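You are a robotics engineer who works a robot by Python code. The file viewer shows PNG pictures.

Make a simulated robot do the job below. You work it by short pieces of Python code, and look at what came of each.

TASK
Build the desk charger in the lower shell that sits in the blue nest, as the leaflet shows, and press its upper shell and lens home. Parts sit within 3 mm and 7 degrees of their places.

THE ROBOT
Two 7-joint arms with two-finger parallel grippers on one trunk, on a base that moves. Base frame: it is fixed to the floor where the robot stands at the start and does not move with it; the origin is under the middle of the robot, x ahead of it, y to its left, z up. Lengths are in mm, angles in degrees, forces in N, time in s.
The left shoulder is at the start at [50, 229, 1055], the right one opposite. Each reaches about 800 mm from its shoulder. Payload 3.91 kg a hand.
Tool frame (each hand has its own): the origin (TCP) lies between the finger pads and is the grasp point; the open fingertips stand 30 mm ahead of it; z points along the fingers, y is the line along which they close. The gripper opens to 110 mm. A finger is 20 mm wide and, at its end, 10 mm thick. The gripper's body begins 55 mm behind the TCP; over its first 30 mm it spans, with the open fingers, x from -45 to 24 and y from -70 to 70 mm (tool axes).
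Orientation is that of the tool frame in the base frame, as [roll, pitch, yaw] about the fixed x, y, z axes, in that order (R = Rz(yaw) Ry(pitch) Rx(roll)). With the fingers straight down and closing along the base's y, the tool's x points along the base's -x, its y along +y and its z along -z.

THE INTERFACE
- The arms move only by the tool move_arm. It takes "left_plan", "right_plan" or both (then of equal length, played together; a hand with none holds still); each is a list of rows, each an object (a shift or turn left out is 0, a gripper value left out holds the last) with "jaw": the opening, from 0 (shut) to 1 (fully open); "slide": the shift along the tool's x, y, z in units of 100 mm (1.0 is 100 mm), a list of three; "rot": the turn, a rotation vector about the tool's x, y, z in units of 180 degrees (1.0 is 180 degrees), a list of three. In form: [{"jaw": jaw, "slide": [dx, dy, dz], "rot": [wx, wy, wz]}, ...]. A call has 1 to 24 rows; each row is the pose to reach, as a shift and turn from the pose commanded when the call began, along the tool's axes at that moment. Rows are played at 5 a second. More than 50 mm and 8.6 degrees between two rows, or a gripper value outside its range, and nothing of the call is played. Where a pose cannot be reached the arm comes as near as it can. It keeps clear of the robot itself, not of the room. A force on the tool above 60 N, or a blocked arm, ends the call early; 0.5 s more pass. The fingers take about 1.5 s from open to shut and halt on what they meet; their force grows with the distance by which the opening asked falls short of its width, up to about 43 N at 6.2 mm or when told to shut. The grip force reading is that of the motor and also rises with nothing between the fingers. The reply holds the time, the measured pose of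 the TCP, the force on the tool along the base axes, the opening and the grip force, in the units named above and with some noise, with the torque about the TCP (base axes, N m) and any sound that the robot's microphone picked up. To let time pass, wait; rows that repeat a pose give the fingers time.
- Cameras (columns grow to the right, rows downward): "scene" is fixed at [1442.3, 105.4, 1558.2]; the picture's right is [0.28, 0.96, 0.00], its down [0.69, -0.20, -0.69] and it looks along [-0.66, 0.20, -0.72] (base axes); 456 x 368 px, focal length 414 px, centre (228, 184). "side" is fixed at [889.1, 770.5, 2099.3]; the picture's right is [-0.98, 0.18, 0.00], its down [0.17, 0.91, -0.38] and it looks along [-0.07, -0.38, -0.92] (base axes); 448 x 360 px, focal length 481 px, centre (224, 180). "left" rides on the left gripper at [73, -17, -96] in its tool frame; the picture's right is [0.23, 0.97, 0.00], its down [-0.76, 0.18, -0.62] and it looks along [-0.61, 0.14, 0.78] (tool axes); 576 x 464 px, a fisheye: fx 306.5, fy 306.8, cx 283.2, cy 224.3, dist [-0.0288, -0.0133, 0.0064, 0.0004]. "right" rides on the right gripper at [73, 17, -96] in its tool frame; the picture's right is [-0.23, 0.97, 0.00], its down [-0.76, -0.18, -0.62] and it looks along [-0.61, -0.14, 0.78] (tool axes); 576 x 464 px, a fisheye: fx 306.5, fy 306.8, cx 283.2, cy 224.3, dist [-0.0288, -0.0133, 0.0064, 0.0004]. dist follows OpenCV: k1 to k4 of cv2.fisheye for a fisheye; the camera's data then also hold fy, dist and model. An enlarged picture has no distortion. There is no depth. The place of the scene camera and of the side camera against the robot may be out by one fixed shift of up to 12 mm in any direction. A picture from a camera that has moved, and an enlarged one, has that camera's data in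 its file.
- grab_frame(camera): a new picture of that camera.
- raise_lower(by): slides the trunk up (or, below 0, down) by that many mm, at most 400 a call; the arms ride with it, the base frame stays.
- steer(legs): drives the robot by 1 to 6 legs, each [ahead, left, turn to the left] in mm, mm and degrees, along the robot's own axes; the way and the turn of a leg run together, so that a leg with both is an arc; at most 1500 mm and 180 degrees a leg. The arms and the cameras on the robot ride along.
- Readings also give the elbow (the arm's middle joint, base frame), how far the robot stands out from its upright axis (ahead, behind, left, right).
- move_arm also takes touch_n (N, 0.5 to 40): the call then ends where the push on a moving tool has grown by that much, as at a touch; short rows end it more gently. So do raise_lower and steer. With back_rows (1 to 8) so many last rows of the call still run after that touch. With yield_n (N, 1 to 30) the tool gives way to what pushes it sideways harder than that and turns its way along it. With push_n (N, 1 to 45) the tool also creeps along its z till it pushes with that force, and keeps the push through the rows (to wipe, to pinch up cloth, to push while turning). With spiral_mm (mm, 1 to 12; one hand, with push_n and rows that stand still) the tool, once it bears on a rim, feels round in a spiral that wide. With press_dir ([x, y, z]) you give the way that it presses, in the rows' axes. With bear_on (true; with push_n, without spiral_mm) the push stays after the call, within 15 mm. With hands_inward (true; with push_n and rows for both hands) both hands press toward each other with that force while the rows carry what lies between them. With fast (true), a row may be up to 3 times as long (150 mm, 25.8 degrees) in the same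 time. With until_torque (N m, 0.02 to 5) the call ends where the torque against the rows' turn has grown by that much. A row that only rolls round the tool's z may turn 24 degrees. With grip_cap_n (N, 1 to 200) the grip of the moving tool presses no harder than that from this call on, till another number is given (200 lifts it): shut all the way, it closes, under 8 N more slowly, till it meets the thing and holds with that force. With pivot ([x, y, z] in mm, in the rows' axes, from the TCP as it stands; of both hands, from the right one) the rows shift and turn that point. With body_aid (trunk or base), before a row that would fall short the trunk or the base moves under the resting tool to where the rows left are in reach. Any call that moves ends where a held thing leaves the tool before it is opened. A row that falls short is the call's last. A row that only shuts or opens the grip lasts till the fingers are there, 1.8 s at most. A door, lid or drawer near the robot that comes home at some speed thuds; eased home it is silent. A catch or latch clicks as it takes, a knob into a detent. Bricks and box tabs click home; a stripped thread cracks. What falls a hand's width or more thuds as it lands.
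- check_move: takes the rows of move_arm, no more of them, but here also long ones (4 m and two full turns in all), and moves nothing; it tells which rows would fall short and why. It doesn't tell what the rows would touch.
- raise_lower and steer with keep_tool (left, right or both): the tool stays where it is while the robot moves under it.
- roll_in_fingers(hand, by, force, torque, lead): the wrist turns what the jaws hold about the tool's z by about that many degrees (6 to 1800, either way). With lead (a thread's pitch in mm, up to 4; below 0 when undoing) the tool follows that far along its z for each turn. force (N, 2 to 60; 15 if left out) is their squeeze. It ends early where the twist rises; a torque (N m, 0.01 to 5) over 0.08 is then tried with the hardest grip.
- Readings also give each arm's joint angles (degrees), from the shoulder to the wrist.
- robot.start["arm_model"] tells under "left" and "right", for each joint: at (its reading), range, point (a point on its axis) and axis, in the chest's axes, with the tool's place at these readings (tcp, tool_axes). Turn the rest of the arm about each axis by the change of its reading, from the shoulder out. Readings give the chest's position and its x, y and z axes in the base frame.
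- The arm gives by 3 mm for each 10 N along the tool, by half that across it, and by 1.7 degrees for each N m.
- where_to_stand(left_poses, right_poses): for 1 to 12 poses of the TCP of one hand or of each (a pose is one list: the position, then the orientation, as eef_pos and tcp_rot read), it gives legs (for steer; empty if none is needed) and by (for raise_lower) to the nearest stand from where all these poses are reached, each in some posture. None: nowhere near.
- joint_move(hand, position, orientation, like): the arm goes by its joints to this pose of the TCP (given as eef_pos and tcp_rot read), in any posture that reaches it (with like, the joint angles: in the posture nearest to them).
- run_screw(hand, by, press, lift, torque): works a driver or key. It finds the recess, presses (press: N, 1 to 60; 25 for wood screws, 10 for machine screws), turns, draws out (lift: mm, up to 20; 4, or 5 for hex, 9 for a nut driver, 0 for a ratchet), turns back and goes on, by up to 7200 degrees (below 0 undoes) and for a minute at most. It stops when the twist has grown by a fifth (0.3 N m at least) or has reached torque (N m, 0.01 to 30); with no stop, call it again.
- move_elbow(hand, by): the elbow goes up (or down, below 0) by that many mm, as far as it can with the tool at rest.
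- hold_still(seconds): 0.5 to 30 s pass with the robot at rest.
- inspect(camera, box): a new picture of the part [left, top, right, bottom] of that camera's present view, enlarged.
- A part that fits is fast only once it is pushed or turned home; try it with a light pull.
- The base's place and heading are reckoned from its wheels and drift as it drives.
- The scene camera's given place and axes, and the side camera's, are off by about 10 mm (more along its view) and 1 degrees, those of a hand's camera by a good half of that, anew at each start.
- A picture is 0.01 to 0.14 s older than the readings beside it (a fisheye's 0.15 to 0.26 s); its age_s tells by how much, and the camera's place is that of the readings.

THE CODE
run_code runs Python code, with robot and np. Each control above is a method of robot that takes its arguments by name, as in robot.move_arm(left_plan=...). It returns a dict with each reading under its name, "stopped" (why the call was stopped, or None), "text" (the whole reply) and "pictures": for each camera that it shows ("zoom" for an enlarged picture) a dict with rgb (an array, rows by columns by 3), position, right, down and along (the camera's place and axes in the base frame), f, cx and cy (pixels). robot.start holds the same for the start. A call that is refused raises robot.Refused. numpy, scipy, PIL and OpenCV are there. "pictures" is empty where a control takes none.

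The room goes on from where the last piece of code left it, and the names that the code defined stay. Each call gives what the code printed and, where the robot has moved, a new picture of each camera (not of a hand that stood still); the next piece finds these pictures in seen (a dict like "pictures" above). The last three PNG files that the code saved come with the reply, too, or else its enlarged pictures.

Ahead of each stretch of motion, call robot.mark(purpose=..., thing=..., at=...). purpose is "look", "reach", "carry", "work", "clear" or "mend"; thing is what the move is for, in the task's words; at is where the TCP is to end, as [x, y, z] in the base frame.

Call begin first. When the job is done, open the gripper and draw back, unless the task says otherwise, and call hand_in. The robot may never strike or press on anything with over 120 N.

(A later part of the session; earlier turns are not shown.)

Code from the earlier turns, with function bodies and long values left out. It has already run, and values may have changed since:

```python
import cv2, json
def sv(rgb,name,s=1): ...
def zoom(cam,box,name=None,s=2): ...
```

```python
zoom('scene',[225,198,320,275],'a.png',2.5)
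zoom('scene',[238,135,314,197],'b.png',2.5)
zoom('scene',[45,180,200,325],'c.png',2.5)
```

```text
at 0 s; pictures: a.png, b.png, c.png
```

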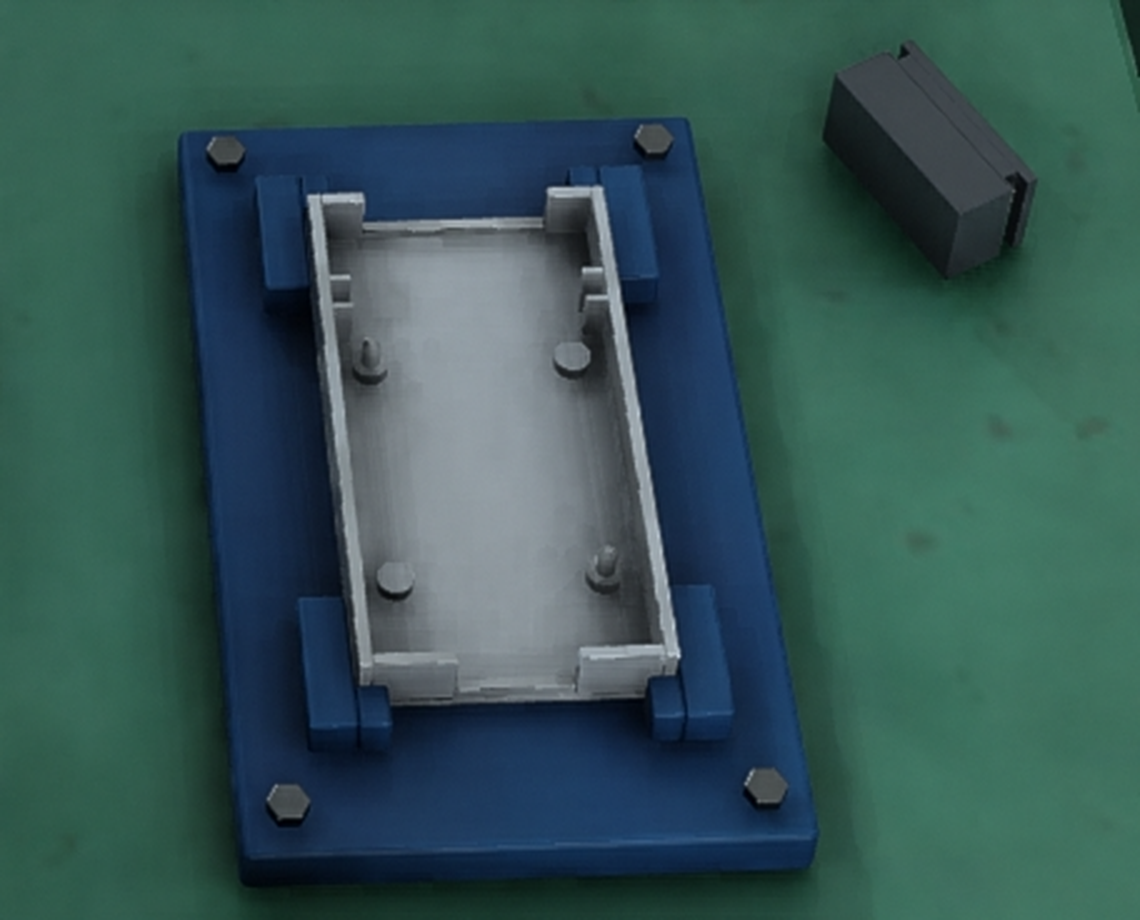

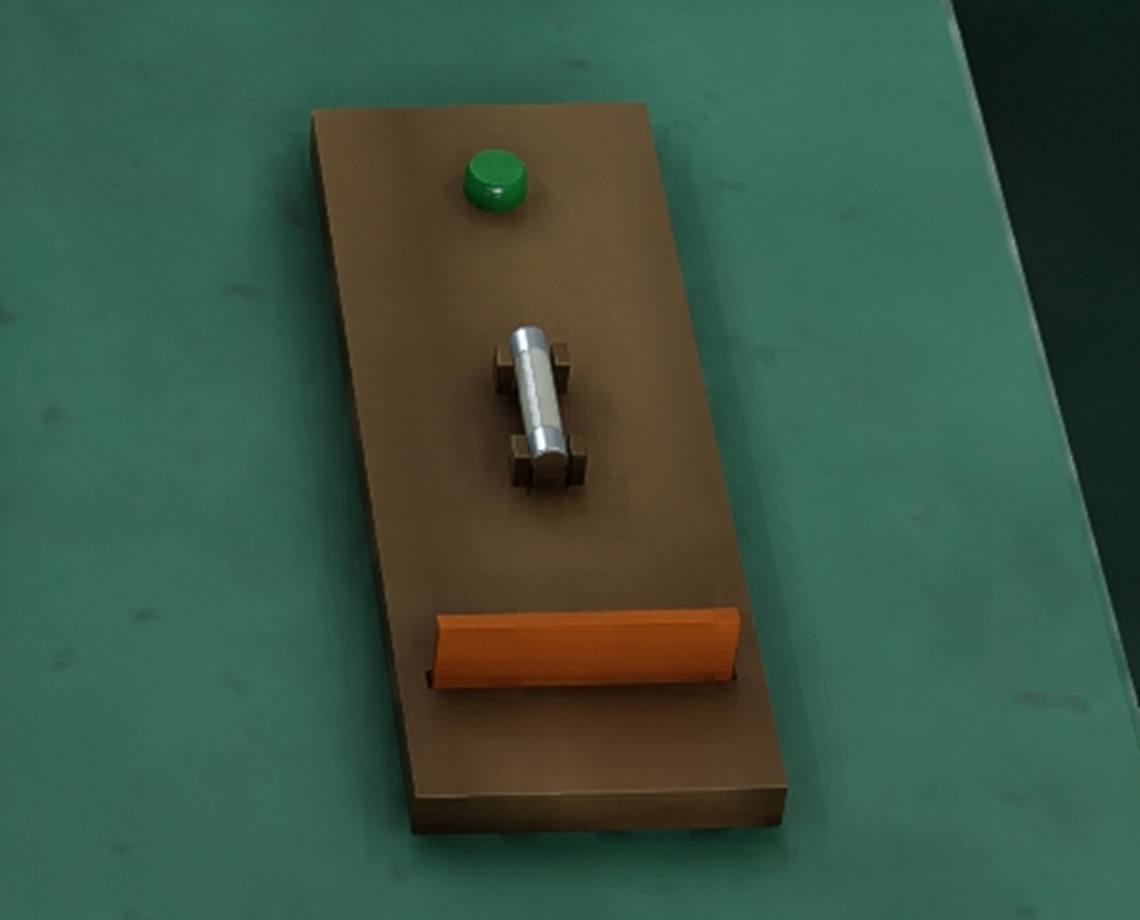

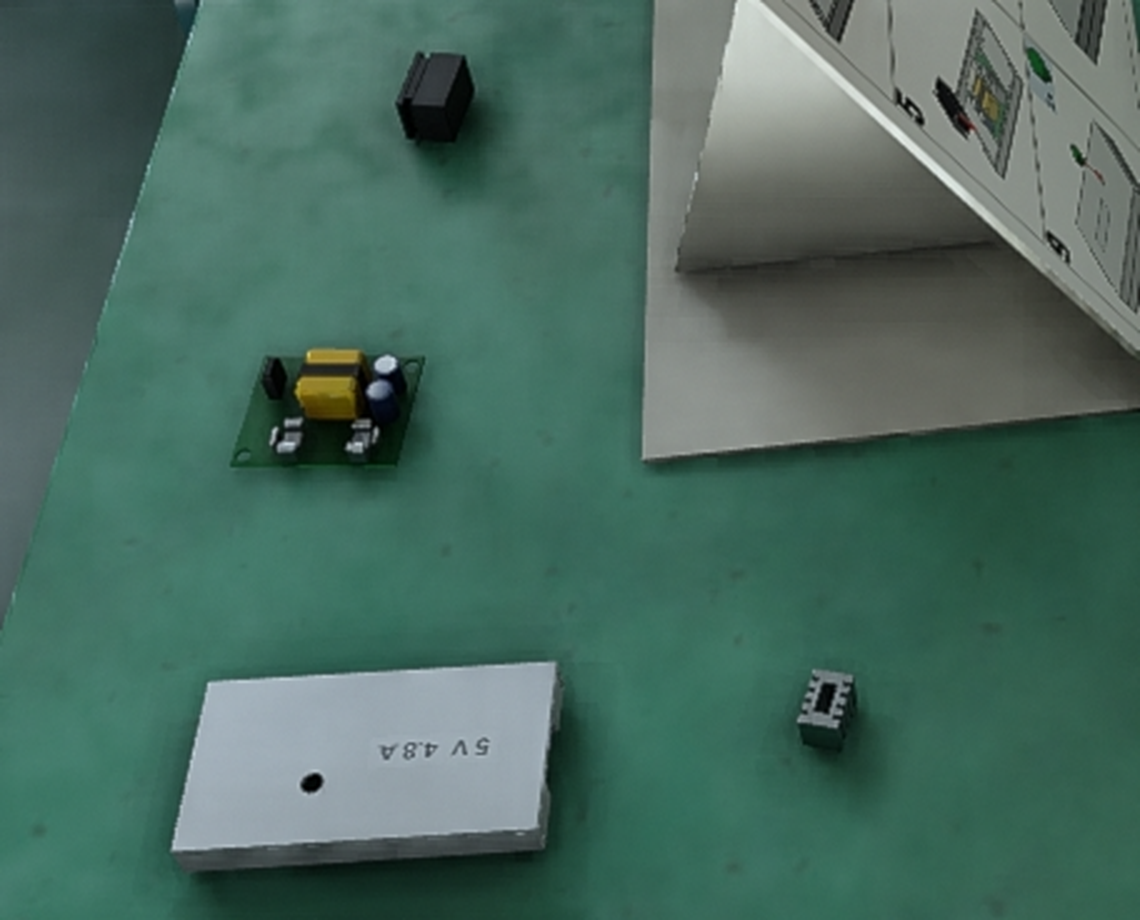

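```python
from scipy.spatial.transform import Rotation as Rot
np.set_printoptions(precision=1,suppress=True,linewidth=150)
def ray(p,u,v,s=1):
    u=u/s; v=v/s
    x=(u-p['cx'])/p['f']; y=(v-p['cy'])/p.get('fy',p['f'])
    if p.get('model')=='fisheye':
        q=cv2.fisheye.undistortPoints(np.array([[[x,y]]],float),np.eye(3),np.array(p['dist'],float))[0,0]
        x,y=q
    d=np.array(p['along'])+x*np.array(p['right'])+y*np.array(p['down'])
    return np.array(p['position'],float),d/np.linalg.norm(d)
def onz(p,u,v,z,s=1):
    o,d=ray(p,u,v,s); return o+d*(z-o[2])/d[2]
def tri(rs):
    A=np.zeros((3,3));b=np.zeros(3)
    for o,d in rs:
        M=np.eye(3)-np.outer(d,d);A+=M;b+=M@o
    X=np.linalg.solve(A,b)
    return X,[round(float(np.linalg.norm(np.cross(X-o,d))),1) for o,d in rs]
def proj(p,X,s=1):
    X=np.atleast_2d(np.array(X,float))-np.array(p['position'])
    x=X@np.array(p['right']);y=X@np.array(p['down']);z=X@np.array(p['along'])
    if p.get('model')=='fisheye':
        r=np.hypot(x,y);th=np.arctan2(r,z);k=p['dist']
        td=th*(1+k[0]*th**2+k[1]*th**4+k[2]*th**6+k[3]*th**8)
        u=p['f']*td*x/r+p['cx'];v=p['fy']*td*y/r+p['cy']
    else:
        u=p['f']*x/z+p['cx'];v=p.get('fy',p['f'])*y/z+p['cy']
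    return np.stack([u,v],1)*s
S1=zoom('side',[146,188,220,248]);S2=zoom('side',[228,210,304,270]);S3=zoom('side',[110,80,200,155])
C1=zoom('scene',[225,198,320,275]);C2=zoom('scene',[238,135,314,197]);C3=zoom('scene',[45,180,200,325])
for nm,S,C,a,b in [('bolt',S1,C1,(169,190),(288,802)),('bolt',S1,C1,(972,225),(225,150)),('bolt',S1,C1,(946,664),(653,138)),('bolt',S1,C1,(124,629),(766,786)),
 ('shell',S1,C1,(267,248),(360,670)),('shell',S1,C1,(855,273),(308,196)),('shell',S1,C1,(836,570),(602,186)),('shell',S1,C1,(239,545),(679,660)),
 ('boss',S1,C1,(401,315),(395,577)),('boss',S1,C1,(651,524),(572,355)),
 ('lens',S2,C2,(940,424),(496,167)),('hold',S2,C2,(117,236),(415,797)),('hold',S2,C2,(1070,278),(313,111)),('hold',S2,C2,(1072,608),(645,103)),('hold',S2,C2,(104,566),(787,786)),
 ('top',S3,C3,(355,77),(172,851)),('top',S3,C3,(578,81),(208,682)),('top',S3,C3,(545,451),(556,662)),('top',S3,C3,(317,446),(544,829)),('hole',S3,C3,(418,206),(311,782)),('hs',S3,C3,(446,757),(826,697)),('pcbhole',S3,C3,(959,80),(241,456))]:
    print(nm,*tri([ray(S,*a,2.5),ray(C,*b,2.5)]))
sc=robot.start['pictures']['scene'];sd=robot.start['pictures']['side']
for nm,a,b in [('tab',(351,76),(85,113)),('tab',(363,278),(295,109)),('leaf',(174,89),(135,165)),('leaf',(340,83),(138,48)),('leaf',(182,183),(220,241)),('leaf',(328,177),(203,127))]:
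    print(nm,*tri([ray(sd,*a),ray(sc,*b)]))
sv(sc['rgb'],'a.png',2.5);sv(sd['rgb'],'b.png',2.5)
```

```text
bolt [993.2 279.4 816.4] [4.2, 4.2]
bolt [845.7 314.5 814.6] [5.3, 5.3]
bolt [865.2 397.3 812.6] [5.1, 5.1]
bolt [1012.8  362.1  814. ] [3.8, 3.8]
shell [976.2 297.9 825.5] [4.5, 4.5]
shell [869.2 323.4 824.7] [5.3, 5.3]
shell [882.3 379.1 823.6] [5.1, 5.1]
shell [989.2 353.5 823.7] [4.3, 4.3]
boss [953.8 312.7 817.4] [4.5, 4.5]
boss [914.3 361.6 816.5] [4.8, 4.8]
lens [644.  457.4 811.9] [6.8, 6.8]
hold [787.1 390.8 807. ] [5.6, 5.6]
hold [611.9 432.9 805.4] [7.1, 7.1]
hold [626.8 494.4 804.5] [6.8, 6.8]
hold [801.7 452.5 805.7] [5.3, 5.3]
top [1000.6 -100.4  827.4] [5.6, 5.6]
top [944.1 -89.5 825.6] [5.7, 5.7]
top [966.8  16.  823.8] [5.2, 5.2]
top [1023.5    6.1  826. ] [6.0, 6.0]
hole [989.2 -59.4 826.8] [5.2, 5.2]
hs [1002.2   95.8  822. ] [4.8, 4.8]
pcbhole [846.5 -81.4 809.9] [6.4, 6.4]
tab [329.6 -27.4 803.9] [8.2, 8.2]
tab [479.  598.  794.3] [9.0, 9.0]
leaf [ 892.8   91.9 1066.9] [8.1, 8.1]
leaf [ 478.1  152.8 1066.3] [9.7, 9.7]
leaf [915.1 238.3 814.4] [4.3, 4.3]
leaf [496.7 298.9 804.7] [9.7, 9.7]
at 0 s; pictures: a.png, b.png
```

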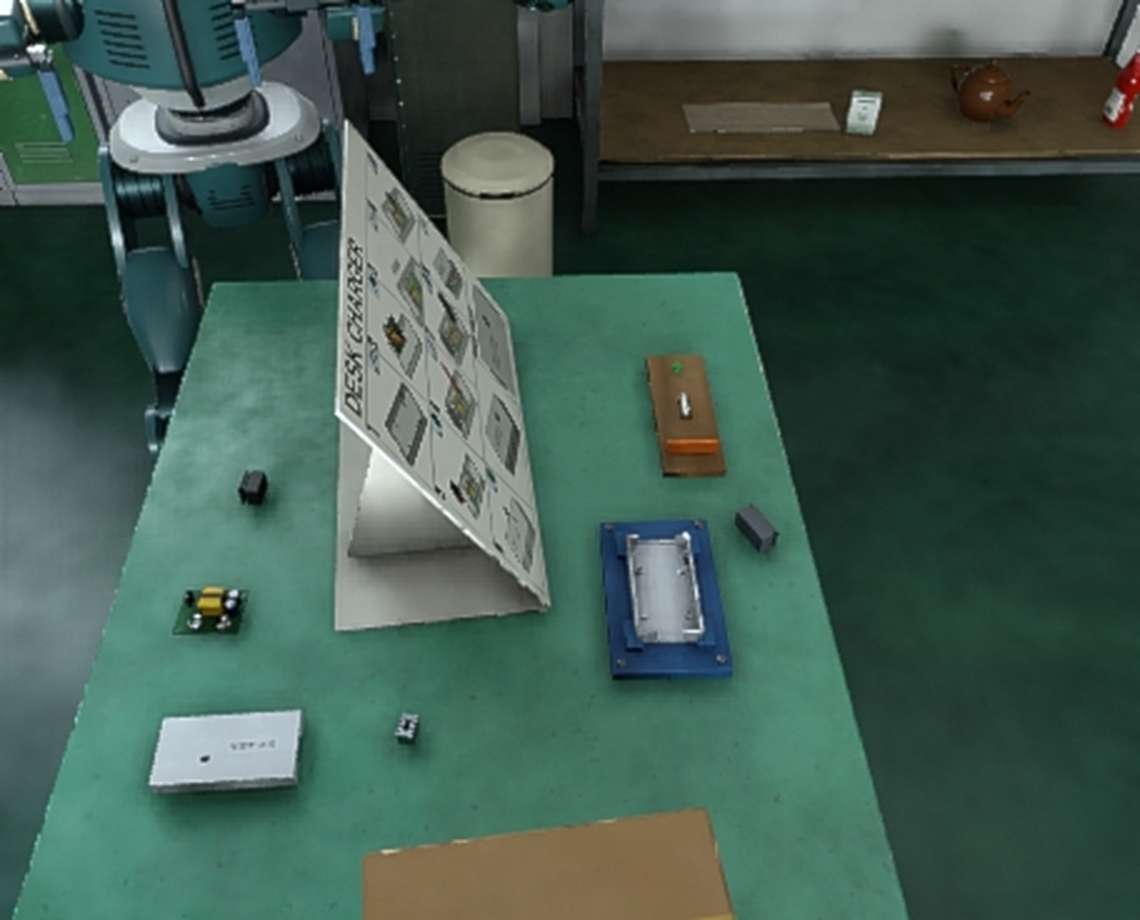

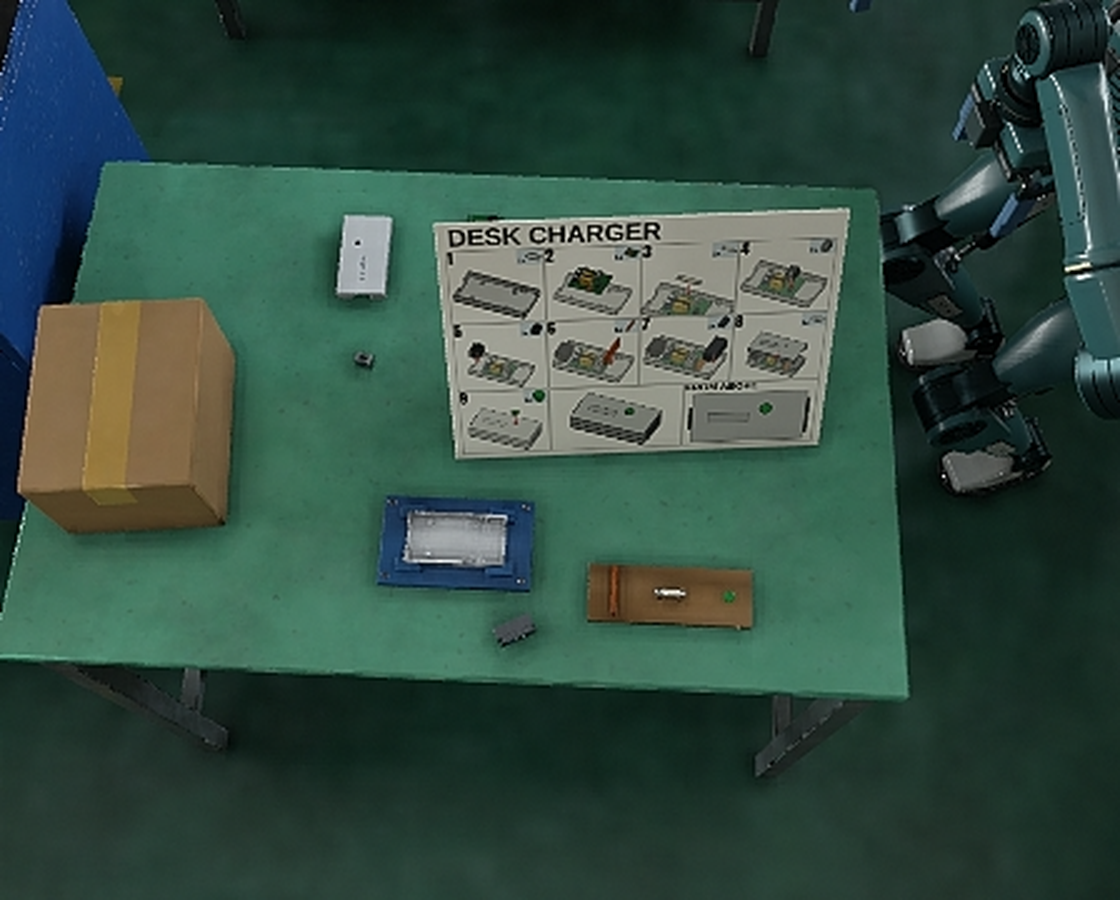

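```python
zoom('side',[270,0,448,215],'a.png',2.5)
zoom('scene',[0,0,230,185],'b.png',2.5)
for px in [(95,15),(304,21),(88,299),(304,309),(48,33)]: print(px,onz(sd,*px,0))
for px in [(42,65),(351,76),(363,278),(0,264)]: print(px,onz(sd,*px,800))
L=robot.start['pictures']['left'];R=robot.start['pictures']['right']
def ortho(p,z,x0,x1,y0,y1,res):
    # image: up=+x, left=+y
    xs=np.arange(x1,x0,-res);ys=np.arange(y1,y0,-res)
    X,Y=np.meshgrid(xs,ys,indexing='ij')
    P=np.stack([X.ravel(),Y.ravel(),np.full(X.size,z)],1)
    uv=proj(p,P).reshape(len(xs),len(ys),2).astype(np.float32)
    return cv2.remap(np.asarray(p['rgb']),uv[...,0]-.5,uv[...,1]-.5,cv2.INTER_CUBIC)
sv(np.hstack([R['rgb'],L['rgb']]),'c.png',1.7)
```

```text
(95, 15) [ 1248.  -1181.2     0. ]
(304, 21) [ 126.3 -929.8    0. ]
(88, 299) [1404.2  352.1    0. ]
(304, 309) [504.3 562.5   0. ]
(48, 33) [ 1508.1 -1104.8     0. ]
(42, 65) [1297.3 -263.9  800. ]
(351, 76) [323.1 -38.9 800. ]
(363, 278) [474.4 591.8 800. ]
(0, 264) [1436.7  373.5  800. ]
at 0 s; pictures: a.png, b.png, c.png
```

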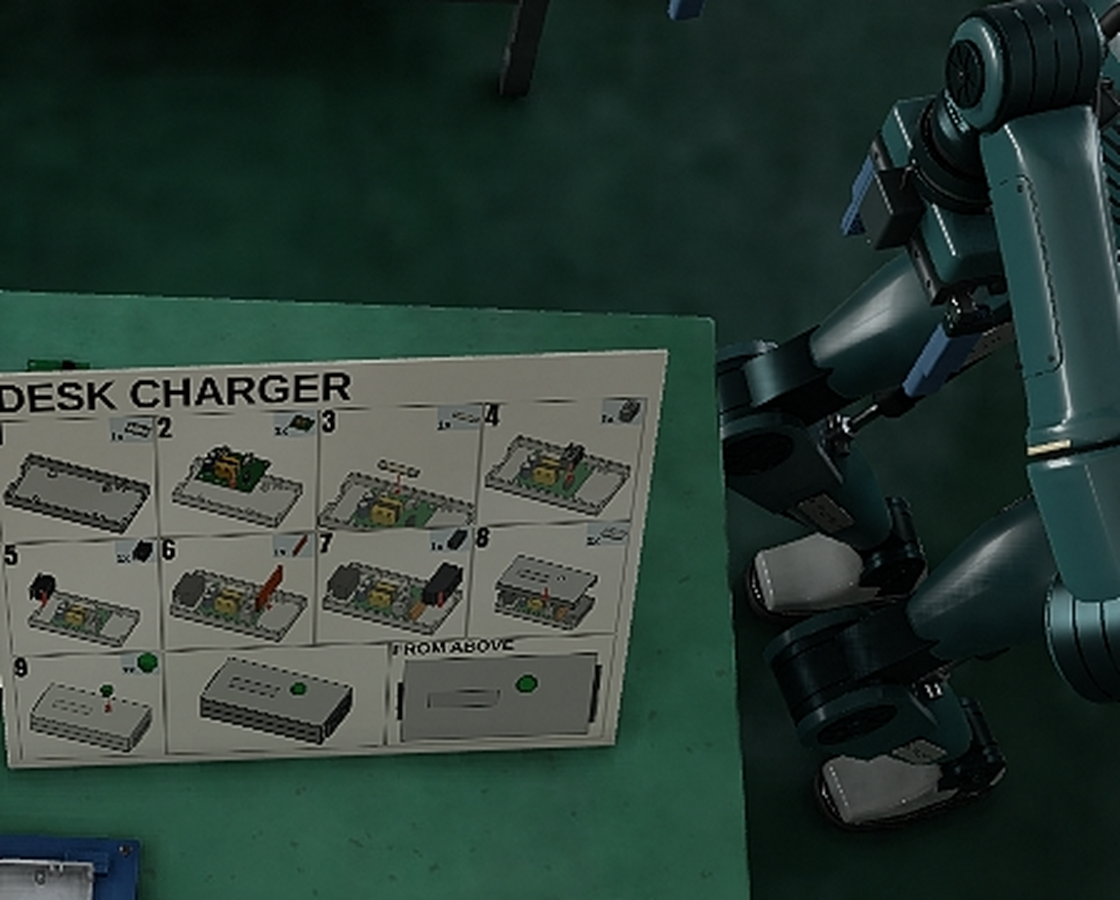

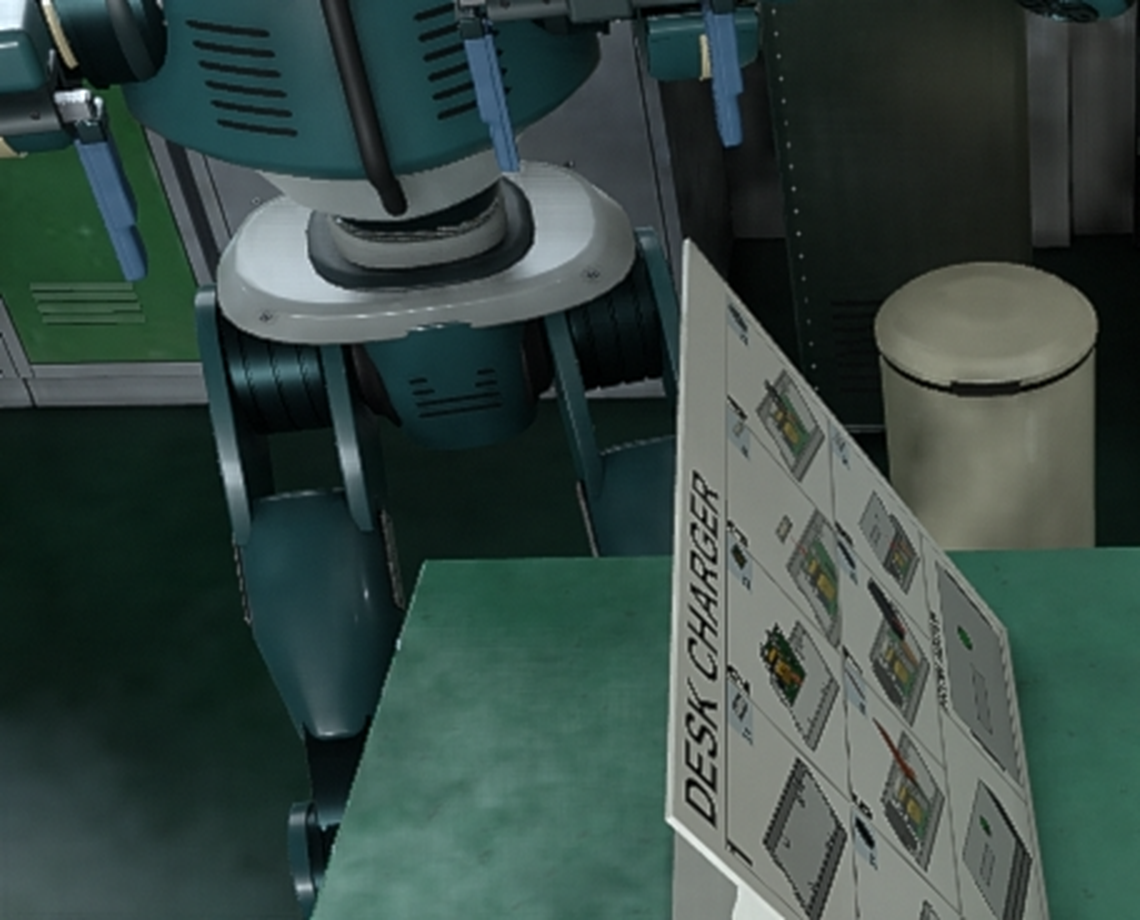

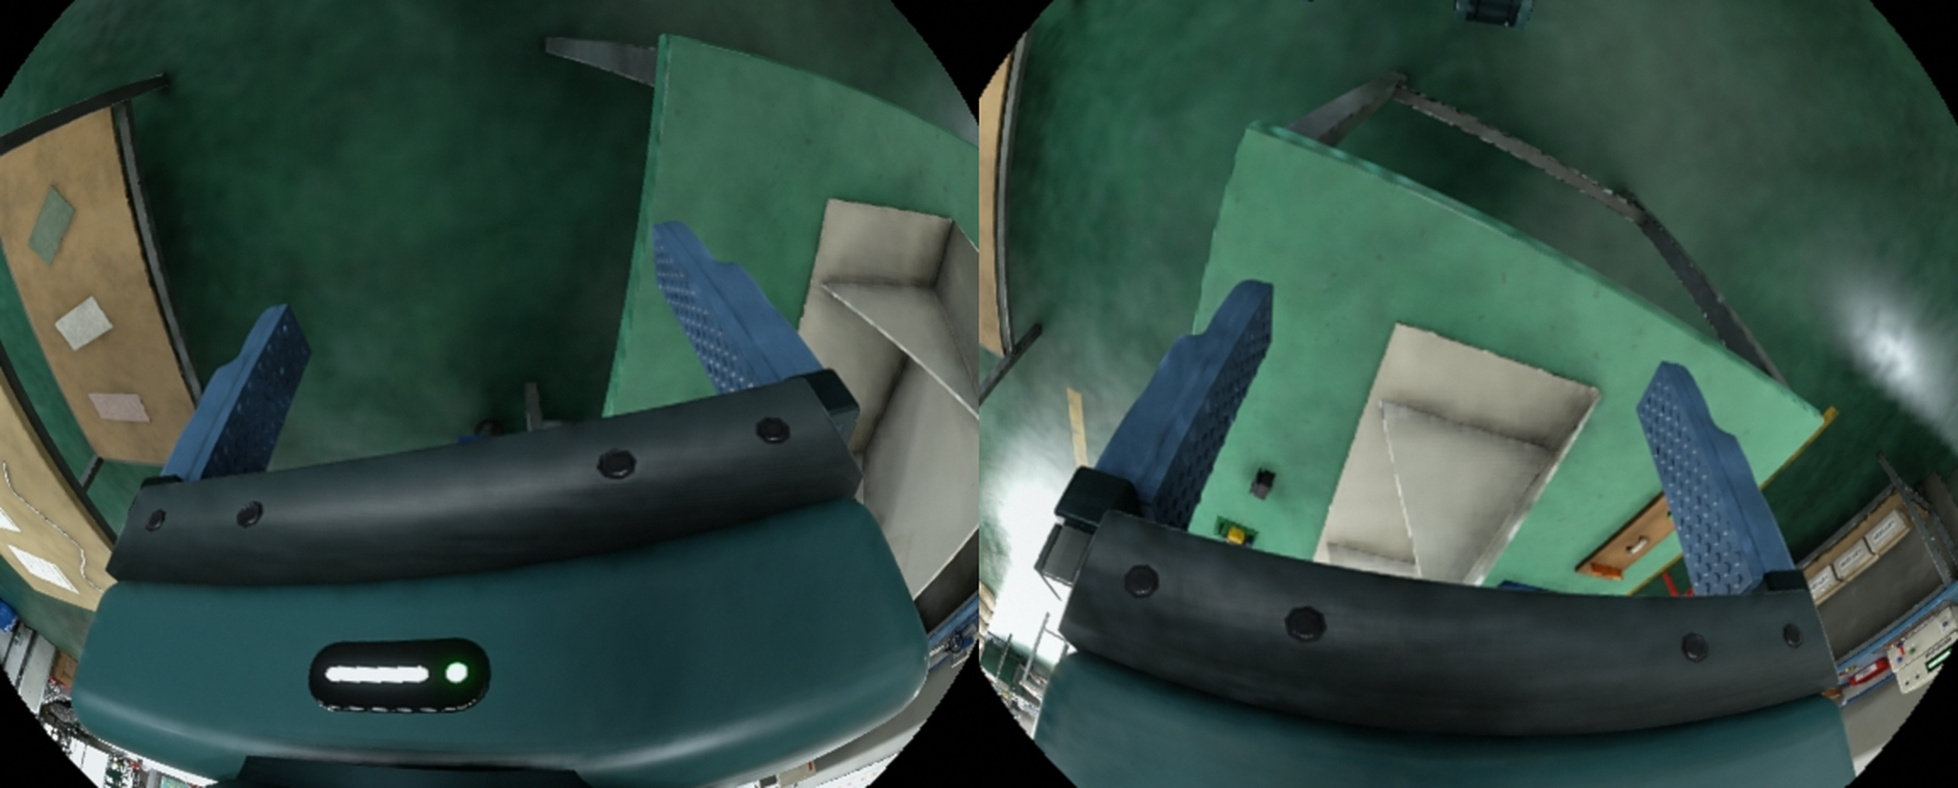

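```python
ims=[ortho(p,0,-1500,2000,-1600,2000,6) for p in (sc,sd,L,R)]
def grid(im,x1,y1,res):
    im=im.copy()
    for x in range(-1500,2001,500): cv2.line(im,(0,int((x1-x)/res)),(im.shape[1],int((x1-x)/res)),(255,255,0) if x==0 else (120,120,0),1)
    for y in range(-1500,2001,500): cv2.line(im,(int((y1-y)/res),0),(int((y1-y)/res),im.shape[0]),(255,255,0) if y==0 else (120,120,0),1)
    return im
ims=[grid(i,2000,2000,6) for i in ims]
sv(np.vstack([np.hstack(ims[:2]),np.hstack(ims[2:])]),'a.png',1.2)
def multi(lst,name,s=1.5,cols=2):
    ps=[zoom(c,b) for c,b in lst]
    h=max(p['rgb'].shape[0] for p in ps);w=max(p['rgb'].shape[1] for p in ps)
    rows=(len(ps)+cols-1)//cols
    im=np.zeros((rows*h,cols*w,3),np.uint8)
    for i,p in enumerate(ps):
        a=p['rgb'];im[i//cols*h:i//cols*h+a.shape[0],i%cols*w:i%cols*w+a.shape[1]]=a
    sv(im,name,s);return ps
C4=zoom('scene',[60,183,140,260],'b.png',2.5)
multi([('left',[120,262,200,330]),('side',[170,222,244,282])],'c.png',1.8)
```

```text
at 0 s; pictures: a.png, b.png
```

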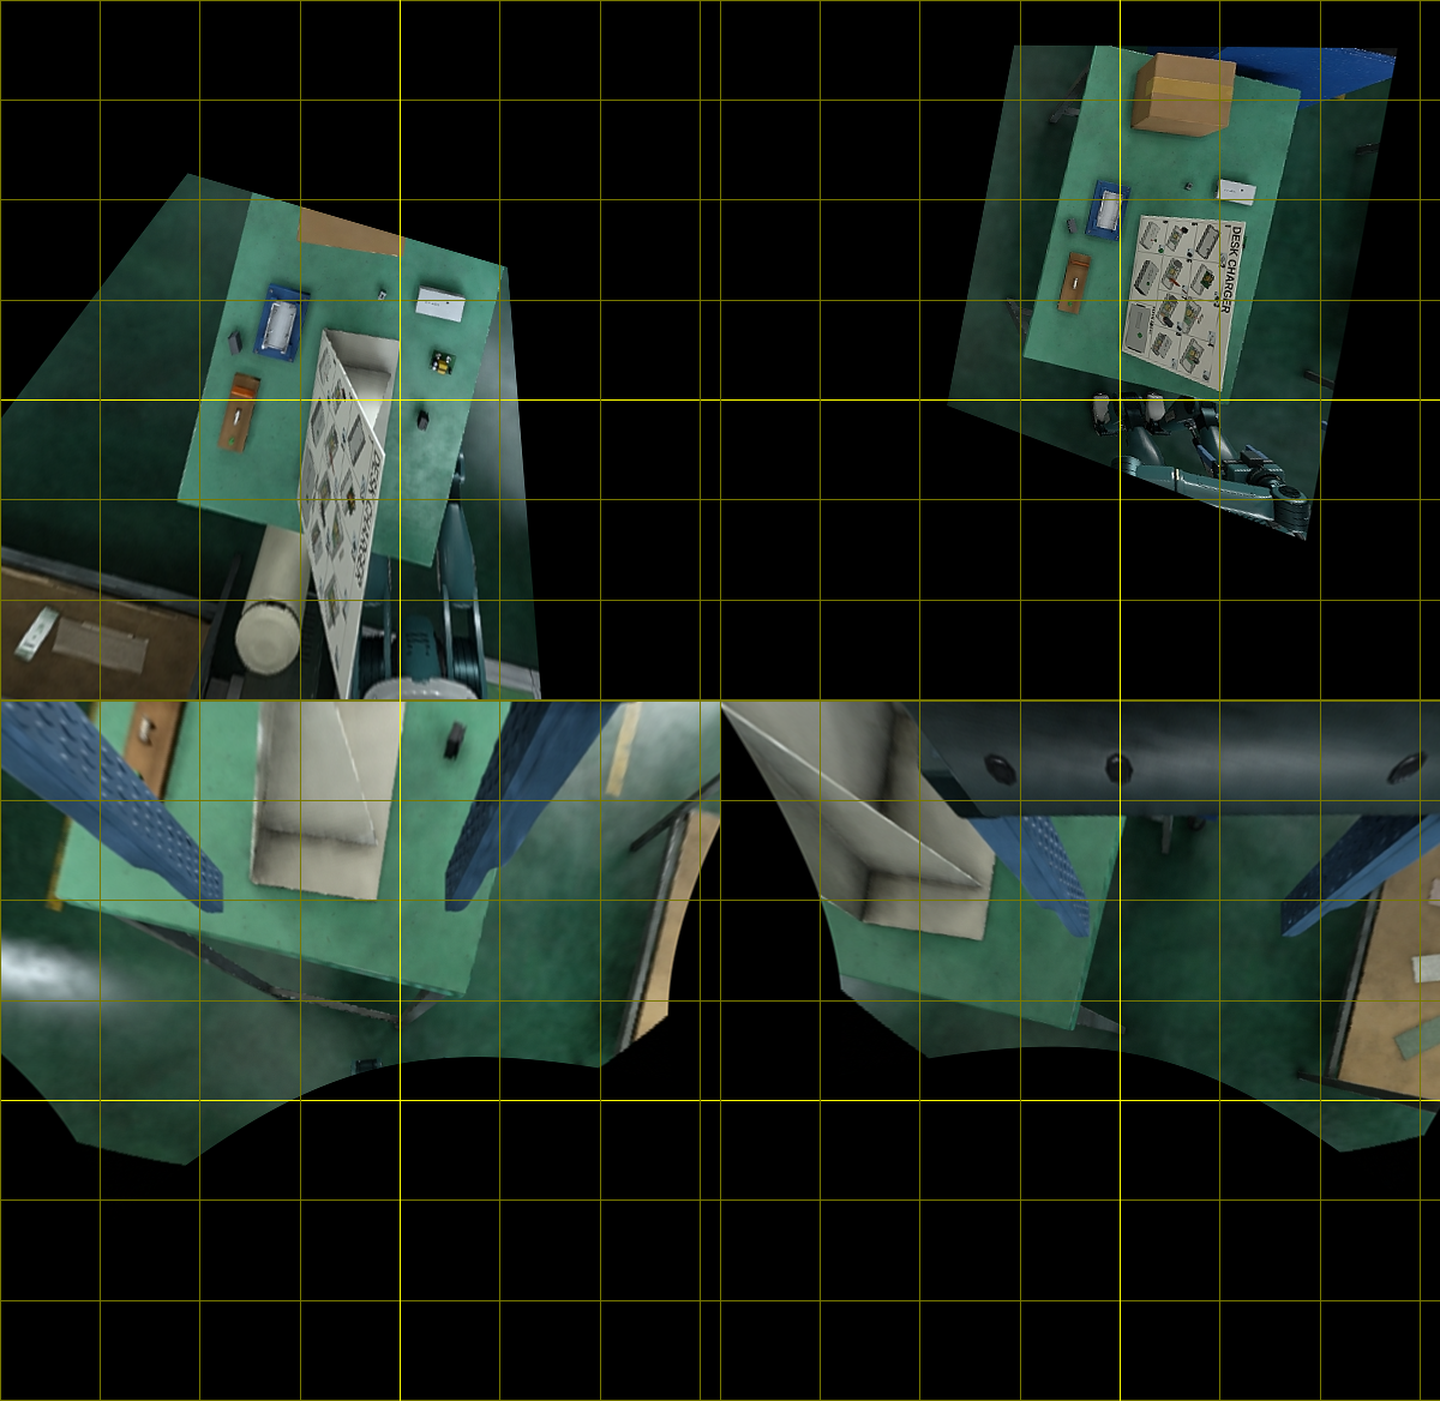

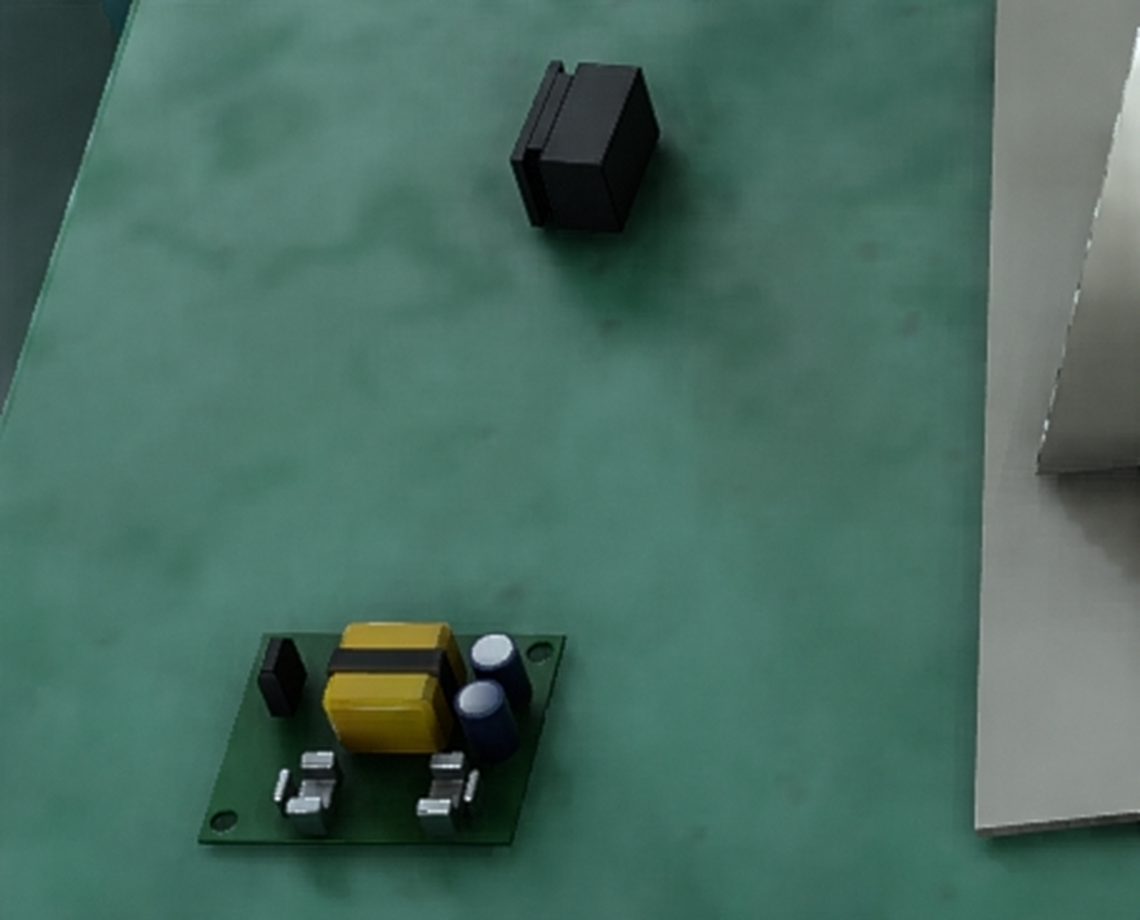

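View /workdir/runs/start0/c.png

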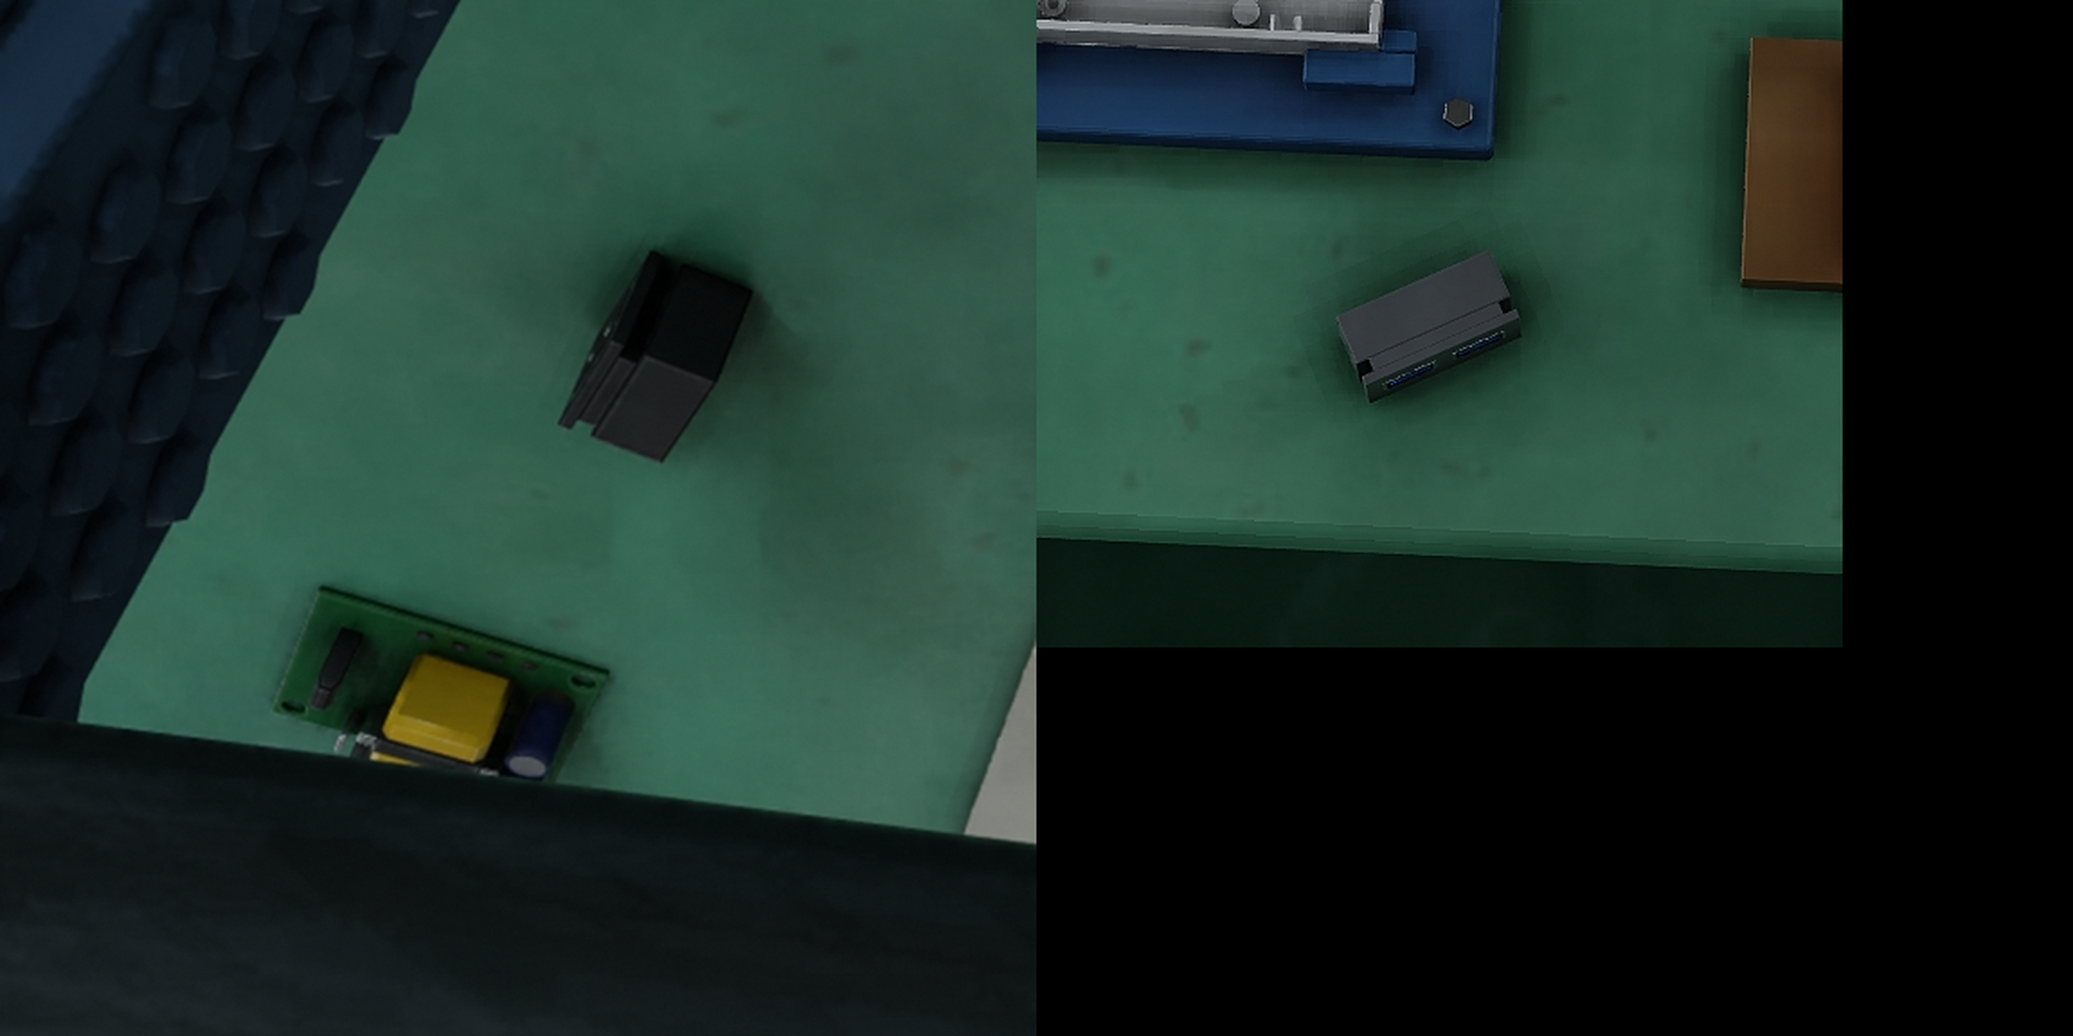

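```python
from scipy.optimize import least_squares
def adj(p,c):
    q=dict(p);Rr=Rot.from_rotvec(np.radians(c[3:6])).as_matrix()
    q['position']=np.array(p['position'])+c[:3]
    for k in('right','down','along'): q[k]=Rr@np.array(p[k])
    return q
pairs=[('bolt',S1,C1,(169,190),(288,802)),('bolt',S1,C1,(972,225),(225,150)),('bolt',S1,C1,(946,664),(653,138)),('bolt',S1,C1,(124,629),(766,786)),
 ('shell',S1,C1,(267,248),(360,670)),('shell',S1,C1,(855,273),(308,196)),('shell',S1,C1,(836,570),(602,186)),('shell',S1,C1,(239,545),(679,660)),
 ('boss',S1,C1,(401,315),(395,577)),('boss',S1,C1,(651,524),(572,355)),
 ('lens',S2,C2,(940,424),(496,167)),('hold',S2,C2,(117,236),(415,797)),('hold',S2,C2,(1070,278),(313,111)),('hold',S2,C2,(1072,608),(645,103)),('hold',S2,C2,(104,566),(787,786)),
 ('top',S3,C3,(355,77),(172,851)),('top',S3,C3,(578,81),(208,682)),('top',S3,C3,(545,451),(556,662)),('top',S3,C3,(317,446),(544,829)),('top',S3,C3,(418,206),(311,782)),('hs',S3,C3,(446,757),(826,697)),('pcbhole',S3,C3,(959,80),(241,456)),
 ('tab',sd,sc,(878,189),(212,283)),('tab',sd,sc,(908,694),(738,273)),('leaf',sd,sc,(434,224),(337,413)),('leaf',sd,sc,(850,209),(346,121))]
def res(x):
    r=[];G={}
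    for nm,S,C,a,b in pairs:
        o1,d1=ray(adj(S,x[:6]),*a,2.5);o2,d2=ray(adj(C,x[6:12]),*b,2.5)
        n=np.cross(d1,d2);n/=np.linalg.norm(n)
        w=3 if S is sd else .3
        r.append((o1-o2)@n/w);G.setdefault(nm,[]).append((tri([(o1,d1),(o2,d2)])[0],w))
    for nm,g in G.items():
        m=np.mean([a[0][2] for a in g]); r+=[(a[0][2]-m)/a[1] for a in g]
    # shell top minus upper-shell top unknown; board hole ~1.6 above the table
    r.append((G['pcbhole'][0][0][2]-1.6-np.mean([a[0][2] for a in G['tab']]))/2)
    r.append((G['pcbhole'][0][0][2]-1.6-800)/3)
    r+=list(x[:3]/8)+list(x[3:6]/.6)+list(x[6:9]/8)+list(x[9:12]/.6)
    return np.array(r)
sol=least_squares(res,np.zeros(12));cs,cc=sol.x[:6],sol.x[6:];print(sol.x.round(2),sol.cost)
for nm,S,C,a,b in pairs: print(nm,*tri([ray(adj(S,cs),*a,2.5),ray(adj(C,cc),*b,2.5)]))
B=adj(zoom('scene',[0,0,230,185]),cc)
def sym(a,b):
    o,d1=ray(B,*a,2.5);_,d2=ray(B,*b,2.5)
    f=lambda t:[(o+t[0]*d1)[0]-(o+t[1]*d2)[0],(o+t[0]*d1)[2]-(o+t[1]*d2)[2],((o+t[0]*d1)[1]+(o+t[1]*d2)[1])*.2]
    t=least_squares(f,[1500,1500]).x;return o+t[0]*d1,o+t[1]*d2
print(sym((266,317),(591,274)),sym((206,288),(645,230)),sym((297,133),(437,117)))
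for px in [(430,328),(398,208),(355,90)]:
    o,d=ray(B,*px,2.5);print(px,o+d*(0-o[1])/d[1],[ (o+d*(x-o[0])/d[0]) for x in (80,120)])
```

```text
[ 1.4  2.1 -9.7  0.2 -0.  -0.2 -1.4 -2.1  7.9  0.5 -0.1  0.4] 46.41596276991997
bolt [989.9 285.8 814.7] [0.1, 0.1]
bolt [843.  320.6 814.8] [0.2, 0.2]
bolt [862.7 403.6 814.6] [0.0, 0.0]
bolt [1009.6  368.9  814.2] [0.1, 0.1]
shell [972.9 304.3 824.4] [0.0, 0.0]
shell [866.4 329.6 824.9] [0.0, 0.0]
shell [879.5 385.5 825.1] [0.0, 0.0]
shell [986.  360.2 823.9] [0.1, 0.1]
boss [950.7 319.2 816.8] [0.1, 0.1]
boss [911.4 368.1 817.3] [0.0, 0.0]
lens [643.  462.8 815.8] [0.1, 0.1]
hold [785.  396.8 809.2] [0.1, 0.1]
hold [611.  438.2 808.7] [0.2, 0.2]
hold [626.2 499.6 809.1] [0.1, 0.1]
hold [799.7 458.5 809.2] [0.2, 0.2]
top [997.3 -98.5 817.2] [0.0, 0.0]
top [940.7 -87.2 816.5] [0.2, 0.2]
top [963.4  19.8 816.4] [0.2, 0.2]
top [1020.1    9.6  817.6] [0.9, 0.9]
top [985.9 -56.9 817.7] [0.3, 0.3]
hs [998.8 100.6 815.9] [0.0, 0.0]
pcbhole [843.1 -78.7 801.8] [0.0, 0.0]
tab [325.7 -26.  797.3] [0.0, 0.0]
tab [479.9 601.9 800.7] [2.4, 2.4]
leaf [ 890.1   96.  1063.5] [0.0, 0.0]
leaf [ 476.7  156.6 1063.6] [0.3, 0.3]
(array([  47.3, -111. ,  822.5]), array([ 47.1, 111. , 822.8])) (array([ -30.7, -156.2,  809. ]), array([-31.3, 156.5, 810.3])) (array([ 190.2,  -39.9, 1010.9]), array([ 190.2,   39.9, 1010.9]))
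(430, 328) [127.9   0.  842.4] [array([ 80. ,  -3.8, 816. ]), array([120. ,  -0.6, 838. ])]
(398, 208) [130.    0.  928.8] [array([ 80. ,  -3.9, 904.5]), array([120. ,  -0.8, 924. ])]
(355, 90) [ 210.4    0.  1040.7] [array([ 80. , -10.9, 985. ]), array([ 120. ,   -7.6, 1002.1])]
at 0 s; pictures: 029_zoom.png
```

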